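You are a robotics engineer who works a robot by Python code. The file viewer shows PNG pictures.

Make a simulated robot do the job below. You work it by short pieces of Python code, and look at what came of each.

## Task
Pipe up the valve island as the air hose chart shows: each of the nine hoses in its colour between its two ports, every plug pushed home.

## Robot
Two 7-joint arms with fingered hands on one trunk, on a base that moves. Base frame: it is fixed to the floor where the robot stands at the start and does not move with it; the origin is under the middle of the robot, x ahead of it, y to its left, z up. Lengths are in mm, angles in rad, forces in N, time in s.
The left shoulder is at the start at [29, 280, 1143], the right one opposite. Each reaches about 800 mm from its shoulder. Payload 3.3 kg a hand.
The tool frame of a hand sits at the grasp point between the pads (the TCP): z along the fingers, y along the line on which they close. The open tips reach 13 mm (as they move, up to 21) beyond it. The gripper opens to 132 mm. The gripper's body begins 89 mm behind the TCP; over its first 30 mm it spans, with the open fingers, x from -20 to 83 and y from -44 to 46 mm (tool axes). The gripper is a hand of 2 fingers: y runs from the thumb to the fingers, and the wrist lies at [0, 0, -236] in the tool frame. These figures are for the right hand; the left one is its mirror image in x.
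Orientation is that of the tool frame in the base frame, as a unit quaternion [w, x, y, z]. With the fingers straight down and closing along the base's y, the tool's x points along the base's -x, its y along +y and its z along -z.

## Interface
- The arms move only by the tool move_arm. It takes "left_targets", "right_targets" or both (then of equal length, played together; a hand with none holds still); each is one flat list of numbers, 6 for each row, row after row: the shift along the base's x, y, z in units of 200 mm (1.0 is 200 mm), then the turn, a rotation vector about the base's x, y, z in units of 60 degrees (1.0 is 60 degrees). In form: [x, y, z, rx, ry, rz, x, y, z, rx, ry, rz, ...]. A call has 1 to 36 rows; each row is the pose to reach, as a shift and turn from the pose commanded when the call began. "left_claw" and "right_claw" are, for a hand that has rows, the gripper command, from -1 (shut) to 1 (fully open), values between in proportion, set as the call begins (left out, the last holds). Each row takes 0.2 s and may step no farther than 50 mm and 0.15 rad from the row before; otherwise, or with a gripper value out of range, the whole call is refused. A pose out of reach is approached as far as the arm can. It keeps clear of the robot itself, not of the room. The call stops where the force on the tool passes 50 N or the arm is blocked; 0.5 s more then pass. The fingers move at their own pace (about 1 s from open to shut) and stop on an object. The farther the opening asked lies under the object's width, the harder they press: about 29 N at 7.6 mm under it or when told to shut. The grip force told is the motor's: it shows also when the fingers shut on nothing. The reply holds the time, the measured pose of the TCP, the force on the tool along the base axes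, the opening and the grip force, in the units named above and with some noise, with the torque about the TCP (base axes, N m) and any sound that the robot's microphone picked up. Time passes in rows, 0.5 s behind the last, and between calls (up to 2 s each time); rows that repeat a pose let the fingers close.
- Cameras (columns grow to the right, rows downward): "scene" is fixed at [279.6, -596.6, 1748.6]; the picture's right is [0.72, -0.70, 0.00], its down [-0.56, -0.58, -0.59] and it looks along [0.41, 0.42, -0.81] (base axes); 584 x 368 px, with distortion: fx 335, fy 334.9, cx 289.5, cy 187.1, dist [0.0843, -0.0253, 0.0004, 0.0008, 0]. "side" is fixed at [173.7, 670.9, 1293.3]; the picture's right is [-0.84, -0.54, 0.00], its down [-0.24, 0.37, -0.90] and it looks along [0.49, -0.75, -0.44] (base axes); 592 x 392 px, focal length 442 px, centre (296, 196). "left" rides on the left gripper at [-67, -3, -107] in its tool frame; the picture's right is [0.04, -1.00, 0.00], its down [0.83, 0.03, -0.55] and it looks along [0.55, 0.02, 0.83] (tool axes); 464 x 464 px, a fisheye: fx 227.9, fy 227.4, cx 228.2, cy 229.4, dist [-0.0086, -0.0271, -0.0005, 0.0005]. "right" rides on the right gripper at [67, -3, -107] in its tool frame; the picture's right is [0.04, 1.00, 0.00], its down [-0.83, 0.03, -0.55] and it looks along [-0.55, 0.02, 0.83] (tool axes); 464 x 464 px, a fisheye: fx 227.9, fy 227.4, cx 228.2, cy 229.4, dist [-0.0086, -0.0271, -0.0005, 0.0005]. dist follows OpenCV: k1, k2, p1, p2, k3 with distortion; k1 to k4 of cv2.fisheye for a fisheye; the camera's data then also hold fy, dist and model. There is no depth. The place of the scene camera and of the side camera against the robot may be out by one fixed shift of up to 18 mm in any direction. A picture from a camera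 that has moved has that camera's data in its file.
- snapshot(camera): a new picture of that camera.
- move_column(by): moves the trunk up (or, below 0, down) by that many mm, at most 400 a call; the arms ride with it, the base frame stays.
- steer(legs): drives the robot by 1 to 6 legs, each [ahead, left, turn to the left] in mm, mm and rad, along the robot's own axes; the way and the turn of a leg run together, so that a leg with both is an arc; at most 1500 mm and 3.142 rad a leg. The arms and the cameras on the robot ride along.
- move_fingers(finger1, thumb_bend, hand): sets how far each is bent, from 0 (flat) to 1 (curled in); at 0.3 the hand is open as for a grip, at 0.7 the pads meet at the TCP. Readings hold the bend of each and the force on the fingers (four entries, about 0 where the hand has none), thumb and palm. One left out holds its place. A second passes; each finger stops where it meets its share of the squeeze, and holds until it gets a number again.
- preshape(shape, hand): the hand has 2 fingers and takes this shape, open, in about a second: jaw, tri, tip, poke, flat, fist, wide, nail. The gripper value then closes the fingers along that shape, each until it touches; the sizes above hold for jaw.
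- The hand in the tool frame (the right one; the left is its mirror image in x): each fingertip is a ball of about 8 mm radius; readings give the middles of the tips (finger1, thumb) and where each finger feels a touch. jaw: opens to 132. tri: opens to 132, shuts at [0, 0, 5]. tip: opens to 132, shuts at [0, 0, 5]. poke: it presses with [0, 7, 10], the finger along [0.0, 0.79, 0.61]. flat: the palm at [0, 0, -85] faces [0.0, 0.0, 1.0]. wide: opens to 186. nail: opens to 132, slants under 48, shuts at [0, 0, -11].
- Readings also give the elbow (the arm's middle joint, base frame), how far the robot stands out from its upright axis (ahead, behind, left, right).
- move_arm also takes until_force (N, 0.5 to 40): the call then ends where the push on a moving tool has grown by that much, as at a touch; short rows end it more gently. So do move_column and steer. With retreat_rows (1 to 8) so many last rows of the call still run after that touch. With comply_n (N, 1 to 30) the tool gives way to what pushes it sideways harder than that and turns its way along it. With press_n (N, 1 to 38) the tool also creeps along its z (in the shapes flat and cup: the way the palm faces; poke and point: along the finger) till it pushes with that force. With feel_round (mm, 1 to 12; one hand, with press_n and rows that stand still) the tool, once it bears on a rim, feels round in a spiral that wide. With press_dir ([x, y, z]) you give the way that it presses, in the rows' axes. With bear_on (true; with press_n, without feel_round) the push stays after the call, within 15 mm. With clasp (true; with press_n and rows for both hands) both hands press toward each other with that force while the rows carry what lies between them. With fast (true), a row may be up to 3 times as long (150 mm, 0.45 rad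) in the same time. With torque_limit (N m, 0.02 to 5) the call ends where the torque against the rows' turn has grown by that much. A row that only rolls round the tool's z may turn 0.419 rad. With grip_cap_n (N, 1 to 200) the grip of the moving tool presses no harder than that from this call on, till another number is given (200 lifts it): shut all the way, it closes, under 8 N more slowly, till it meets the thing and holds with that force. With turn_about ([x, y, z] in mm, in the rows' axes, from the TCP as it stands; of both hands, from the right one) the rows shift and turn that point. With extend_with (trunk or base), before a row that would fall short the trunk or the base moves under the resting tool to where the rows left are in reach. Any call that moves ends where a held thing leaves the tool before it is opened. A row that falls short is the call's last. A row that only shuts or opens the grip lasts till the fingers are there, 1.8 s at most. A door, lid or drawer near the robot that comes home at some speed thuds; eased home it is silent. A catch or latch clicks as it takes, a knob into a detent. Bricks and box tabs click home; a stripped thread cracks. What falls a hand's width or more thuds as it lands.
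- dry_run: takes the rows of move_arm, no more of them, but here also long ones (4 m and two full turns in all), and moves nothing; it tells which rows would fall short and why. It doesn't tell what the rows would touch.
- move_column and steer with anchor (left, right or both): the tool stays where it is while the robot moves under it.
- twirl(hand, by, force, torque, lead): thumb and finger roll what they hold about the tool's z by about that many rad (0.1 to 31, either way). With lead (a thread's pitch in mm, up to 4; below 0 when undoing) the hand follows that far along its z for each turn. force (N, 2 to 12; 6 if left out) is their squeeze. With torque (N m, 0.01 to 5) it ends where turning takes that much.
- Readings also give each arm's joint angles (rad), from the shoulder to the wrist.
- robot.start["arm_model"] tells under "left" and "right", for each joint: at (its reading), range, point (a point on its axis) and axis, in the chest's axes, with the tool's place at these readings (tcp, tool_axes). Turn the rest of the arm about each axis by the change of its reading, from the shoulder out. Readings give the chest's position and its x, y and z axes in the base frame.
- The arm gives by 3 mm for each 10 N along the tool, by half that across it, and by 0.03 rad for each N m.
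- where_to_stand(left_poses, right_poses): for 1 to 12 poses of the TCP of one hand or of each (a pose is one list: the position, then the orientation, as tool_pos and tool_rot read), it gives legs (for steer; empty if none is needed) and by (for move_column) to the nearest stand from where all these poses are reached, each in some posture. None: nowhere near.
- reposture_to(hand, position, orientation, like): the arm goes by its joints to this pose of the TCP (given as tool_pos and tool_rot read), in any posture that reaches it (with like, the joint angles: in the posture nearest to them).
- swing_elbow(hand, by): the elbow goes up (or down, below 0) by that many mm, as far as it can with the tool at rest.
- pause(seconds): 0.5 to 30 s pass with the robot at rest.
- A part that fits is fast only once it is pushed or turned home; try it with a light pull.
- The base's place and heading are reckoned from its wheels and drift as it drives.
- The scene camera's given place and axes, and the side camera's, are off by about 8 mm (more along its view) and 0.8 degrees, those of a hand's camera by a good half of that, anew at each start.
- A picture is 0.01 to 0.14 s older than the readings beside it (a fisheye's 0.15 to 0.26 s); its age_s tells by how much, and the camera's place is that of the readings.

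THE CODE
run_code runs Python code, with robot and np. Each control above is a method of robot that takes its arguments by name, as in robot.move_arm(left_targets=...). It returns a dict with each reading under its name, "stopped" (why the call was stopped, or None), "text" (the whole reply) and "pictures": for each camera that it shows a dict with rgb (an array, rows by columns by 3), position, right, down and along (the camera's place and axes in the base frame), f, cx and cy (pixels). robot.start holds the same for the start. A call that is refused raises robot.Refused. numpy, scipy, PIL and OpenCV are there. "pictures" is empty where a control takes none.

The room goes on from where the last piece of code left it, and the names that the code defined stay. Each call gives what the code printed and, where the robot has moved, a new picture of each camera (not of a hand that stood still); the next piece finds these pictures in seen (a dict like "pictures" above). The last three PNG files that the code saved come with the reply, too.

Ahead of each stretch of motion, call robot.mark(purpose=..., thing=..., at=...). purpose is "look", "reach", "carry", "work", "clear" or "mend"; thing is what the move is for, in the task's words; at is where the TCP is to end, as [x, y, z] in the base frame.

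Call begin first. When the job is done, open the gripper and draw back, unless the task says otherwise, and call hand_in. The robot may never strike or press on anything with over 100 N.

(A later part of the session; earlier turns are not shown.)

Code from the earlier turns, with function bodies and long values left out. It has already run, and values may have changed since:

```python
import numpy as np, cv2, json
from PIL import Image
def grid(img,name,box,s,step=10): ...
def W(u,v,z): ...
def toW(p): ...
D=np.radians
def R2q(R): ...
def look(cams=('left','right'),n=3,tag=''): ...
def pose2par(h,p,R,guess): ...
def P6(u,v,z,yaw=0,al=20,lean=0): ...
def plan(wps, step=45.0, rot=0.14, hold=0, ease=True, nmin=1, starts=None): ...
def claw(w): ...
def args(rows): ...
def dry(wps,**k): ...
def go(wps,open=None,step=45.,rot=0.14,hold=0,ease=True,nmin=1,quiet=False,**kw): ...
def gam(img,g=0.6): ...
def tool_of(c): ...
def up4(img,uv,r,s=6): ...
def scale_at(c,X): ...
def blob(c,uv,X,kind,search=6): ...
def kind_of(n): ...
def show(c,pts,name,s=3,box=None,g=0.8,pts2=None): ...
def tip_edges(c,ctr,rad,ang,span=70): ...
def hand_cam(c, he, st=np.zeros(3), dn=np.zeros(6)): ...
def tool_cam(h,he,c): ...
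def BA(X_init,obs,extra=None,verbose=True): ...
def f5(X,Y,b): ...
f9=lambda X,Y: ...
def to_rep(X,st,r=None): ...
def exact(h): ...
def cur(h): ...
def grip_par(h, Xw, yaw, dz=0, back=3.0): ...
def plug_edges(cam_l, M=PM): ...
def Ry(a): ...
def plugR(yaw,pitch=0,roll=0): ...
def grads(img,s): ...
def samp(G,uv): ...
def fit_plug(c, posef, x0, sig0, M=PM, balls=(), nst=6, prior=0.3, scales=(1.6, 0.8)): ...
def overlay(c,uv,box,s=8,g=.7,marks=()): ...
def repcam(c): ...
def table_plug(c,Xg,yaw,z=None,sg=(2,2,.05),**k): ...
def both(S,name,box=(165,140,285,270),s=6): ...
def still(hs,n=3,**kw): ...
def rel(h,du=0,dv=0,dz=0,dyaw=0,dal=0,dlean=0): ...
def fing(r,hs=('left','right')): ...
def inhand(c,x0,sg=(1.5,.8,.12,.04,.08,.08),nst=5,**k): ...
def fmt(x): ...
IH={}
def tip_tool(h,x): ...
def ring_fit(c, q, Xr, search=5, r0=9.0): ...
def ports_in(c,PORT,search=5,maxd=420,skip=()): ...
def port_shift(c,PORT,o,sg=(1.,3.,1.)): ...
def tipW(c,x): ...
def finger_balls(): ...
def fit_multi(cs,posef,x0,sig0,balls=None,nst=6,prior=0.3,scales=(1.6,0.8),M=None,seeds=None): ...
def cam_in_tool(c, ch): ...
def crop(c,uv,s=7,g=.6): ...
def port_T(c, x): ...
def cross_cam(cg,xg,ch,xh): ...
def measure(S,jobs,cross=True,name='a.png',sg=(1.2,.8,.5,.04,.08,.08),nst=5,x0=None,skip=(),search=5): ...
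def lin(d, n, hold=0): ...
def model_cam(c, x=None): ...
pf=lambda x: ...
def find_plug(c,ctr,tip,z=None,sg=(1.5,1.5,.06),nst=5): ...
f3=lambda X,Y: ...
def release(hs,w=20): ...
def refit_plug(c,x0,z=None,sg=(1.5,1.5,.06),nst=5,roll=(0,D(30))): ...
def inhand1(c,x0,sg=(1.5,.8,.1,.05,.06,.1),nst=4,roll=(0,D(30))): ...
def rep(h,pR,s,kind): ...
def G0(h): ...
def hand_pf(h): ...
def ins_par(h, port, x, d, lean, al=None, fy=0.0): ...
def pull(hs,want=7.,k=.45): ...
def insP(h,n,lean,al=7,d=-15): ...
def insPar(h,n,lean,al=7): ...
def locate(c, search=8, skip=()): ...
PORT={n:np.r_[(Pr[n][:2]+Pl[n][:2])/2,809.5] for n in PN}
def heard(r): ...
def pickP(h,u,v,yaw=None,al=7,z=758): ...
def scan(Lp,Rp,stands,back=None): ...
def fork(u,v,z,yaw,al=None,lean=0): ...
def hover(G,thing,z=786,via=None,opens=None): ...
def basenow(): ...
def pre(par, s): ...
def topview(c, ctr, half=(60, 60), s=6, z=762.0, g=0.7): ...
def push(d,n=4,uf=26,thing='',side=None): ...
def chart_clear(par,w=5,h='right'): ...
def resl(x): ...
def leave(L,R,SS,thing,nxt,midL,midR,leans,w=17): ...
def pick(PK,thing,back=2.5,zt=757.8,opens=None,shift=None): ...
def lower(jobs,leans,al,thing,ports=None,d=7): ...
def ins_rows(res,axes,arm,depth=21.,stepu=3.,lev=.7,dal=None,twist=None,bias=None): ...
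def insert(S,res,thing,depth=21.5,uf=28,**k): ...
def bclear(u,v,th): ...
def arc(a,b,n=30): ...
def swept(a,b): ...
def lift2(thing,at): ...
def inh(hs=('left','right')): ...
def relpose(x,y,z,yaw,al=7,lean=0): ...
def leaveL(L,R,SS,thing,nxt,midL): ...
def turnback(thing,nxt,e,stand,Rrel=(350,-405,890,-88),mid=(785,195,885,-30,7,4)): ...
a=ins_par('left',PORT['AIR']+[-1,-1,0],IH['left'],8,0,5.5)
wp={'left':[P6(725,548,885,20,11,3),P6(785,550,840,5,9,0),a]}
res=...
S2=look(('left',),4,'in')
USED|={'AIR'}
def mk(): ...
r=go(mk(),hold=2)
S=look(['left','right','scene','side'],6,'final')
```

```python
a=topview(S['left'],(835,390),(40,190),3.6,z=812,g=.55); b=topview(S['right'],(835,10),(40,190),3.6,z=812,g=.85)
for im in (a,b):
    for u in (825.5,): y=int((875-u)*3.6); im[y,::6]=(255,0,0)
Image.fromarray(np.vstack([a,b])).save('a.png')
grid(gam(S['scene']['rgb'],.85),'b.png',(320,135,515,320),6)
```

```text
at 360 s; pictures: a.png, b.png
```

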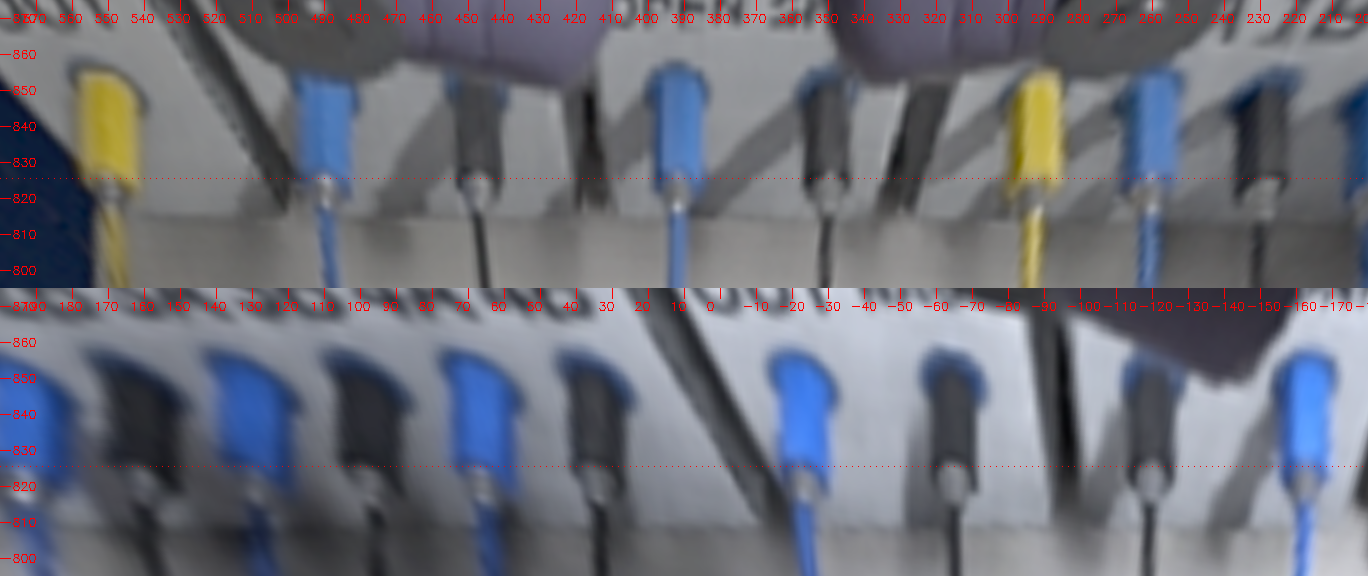

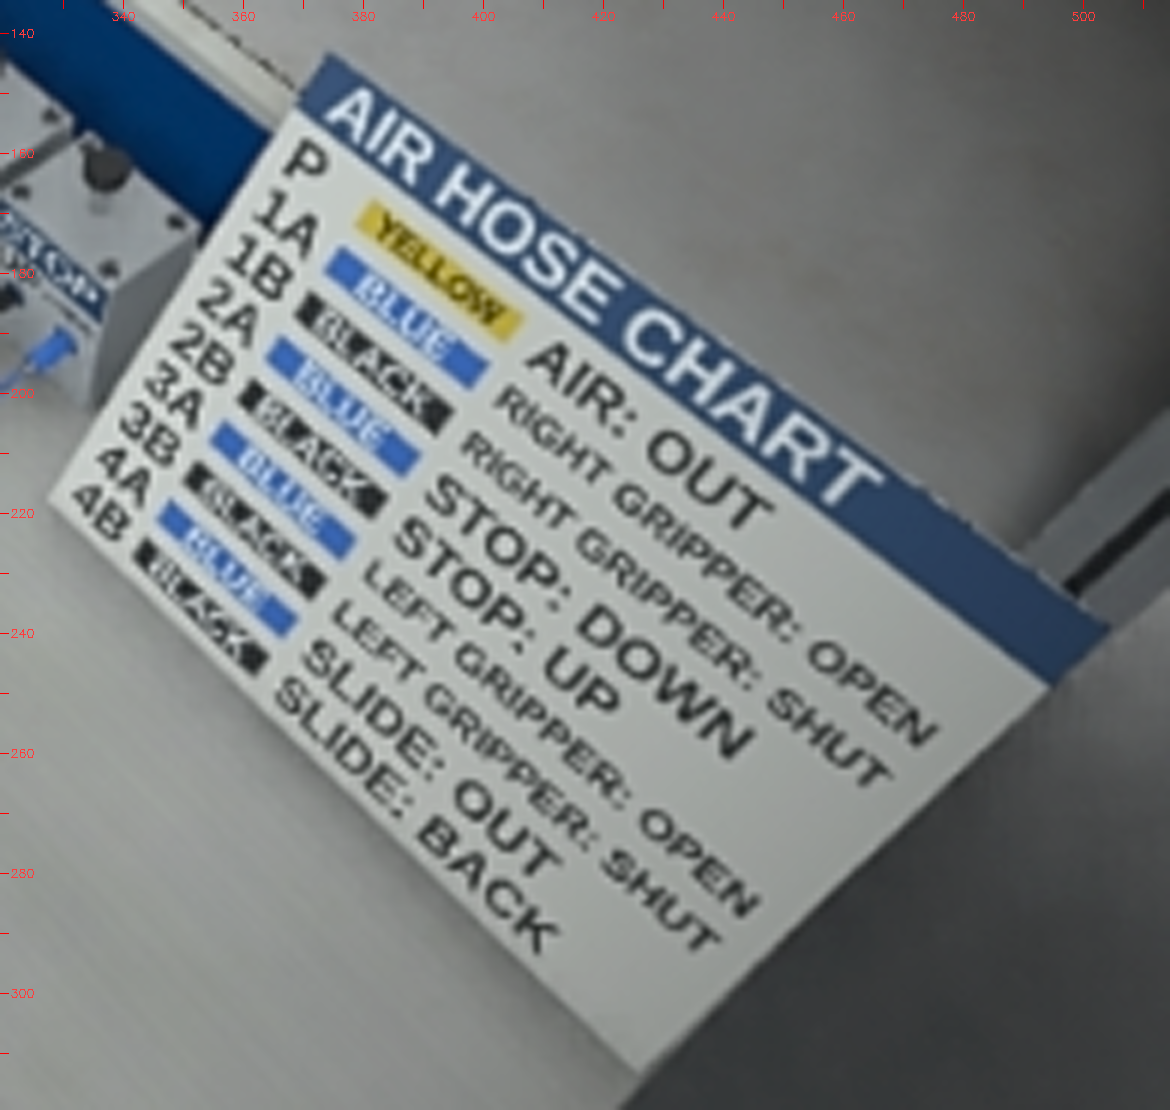

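```python
wp={'left':[rel('left',du=-75,dz=25)],'right':[rel('right',du=-55,dv=-20,dz=25)]}
r=dry(wp,step=25)
if 'short' not in r['text']:
    robot.mark(purpose='clear',thing='valve island and hoses',at=W(*wp['left'][0][:3]).round().tolist())
    r=go(wp,step=25,open={'left':132,'right':132},hold=1)
S=look(['left','right','scene','side'],4,'end')
Image.fromarray(np.hstack([gam(S['left']['rgb'],.55)[::-1,::-1],gam(S['right']['rgb'],.85)[::-1,::-1]])).resize((1392,696),Image.BICUBIC).save('a.png')
```

```text
5 rows: every row is in reach
left fingertips at the last pose, as now bent (base frame): [[681.0, 314.0, 985.0], [684.0, 351.0, 985.0]]
right fingertips at the last pose, as now bent (base frame): [[638.0, -198.0, 985.0], [626.0, -230.0, 986.0]]
t 361.6 stopped: None base [308.7, 90.6, -0.098] chest z 1147.3
  left W [656.4 385.1 974.6] F [0.4 0.2 0.1] T [-0.02, -0.02, -0.03] open 131.6 gf 0.1 q [ 2.41  0.75 -2.01  2.31 -1.28  0.3   1.52]
  right W [ 651.3 -162.9  975.1] F [-0.7 -0.3  0.2] T [0.01, 0.0, 0.0] open 131.9 gf 0.0 q [ 2.45  0.65 -2.07  2.32 -1.23  0.27  1.84]
  >> ["left joints allow a turn about the tool's z of: [4.538, -1.396]", "right joints allow a turn about the tool's z of: [1.047, -4.712]"]
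at 362 s; pictures: scene, right, left, side, a.png
```

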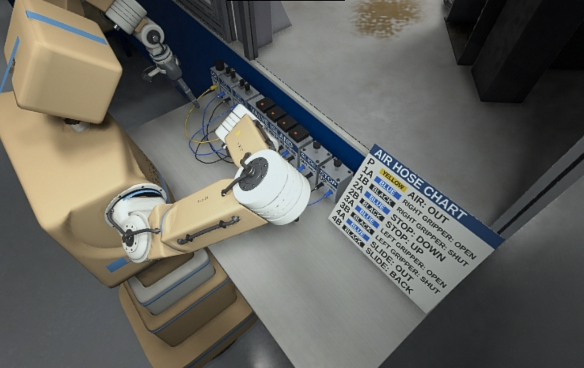

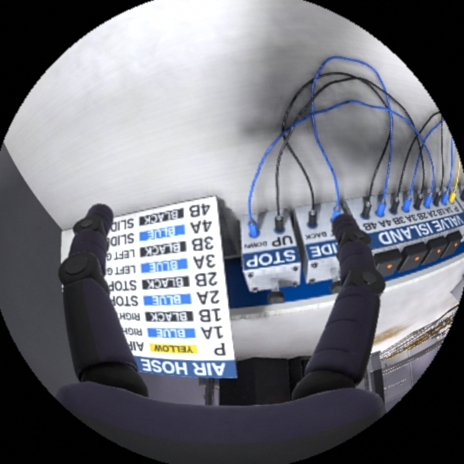

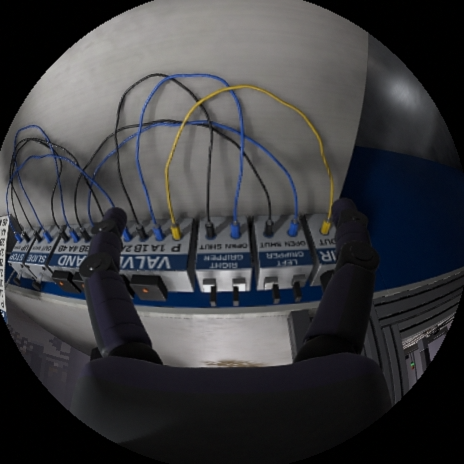

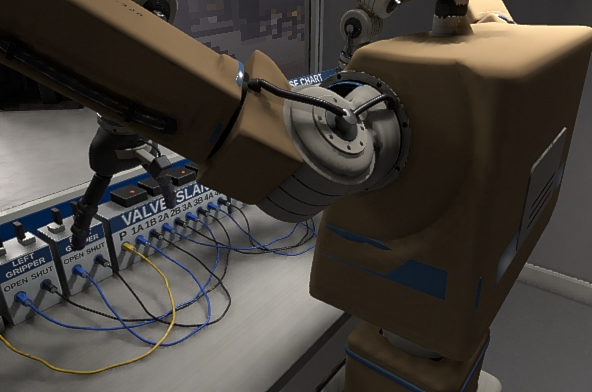

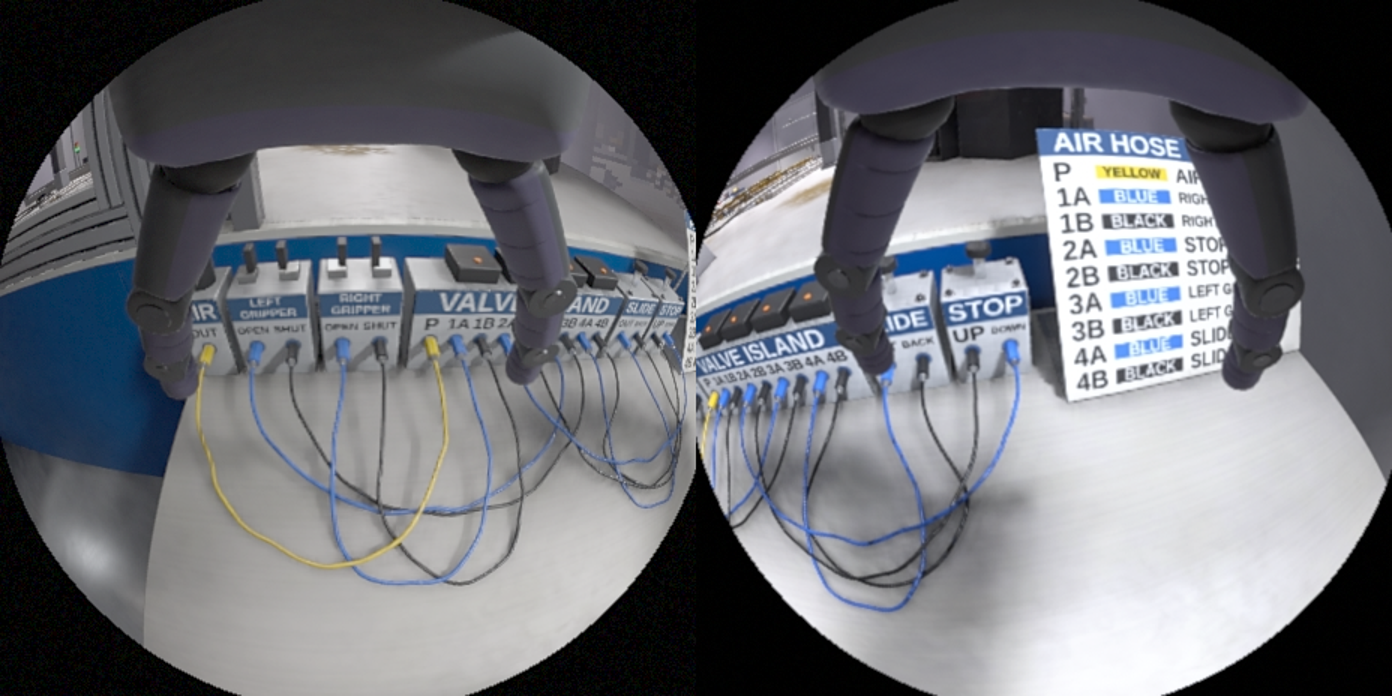

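Request:
hand_in()

```text
Handed in.
```

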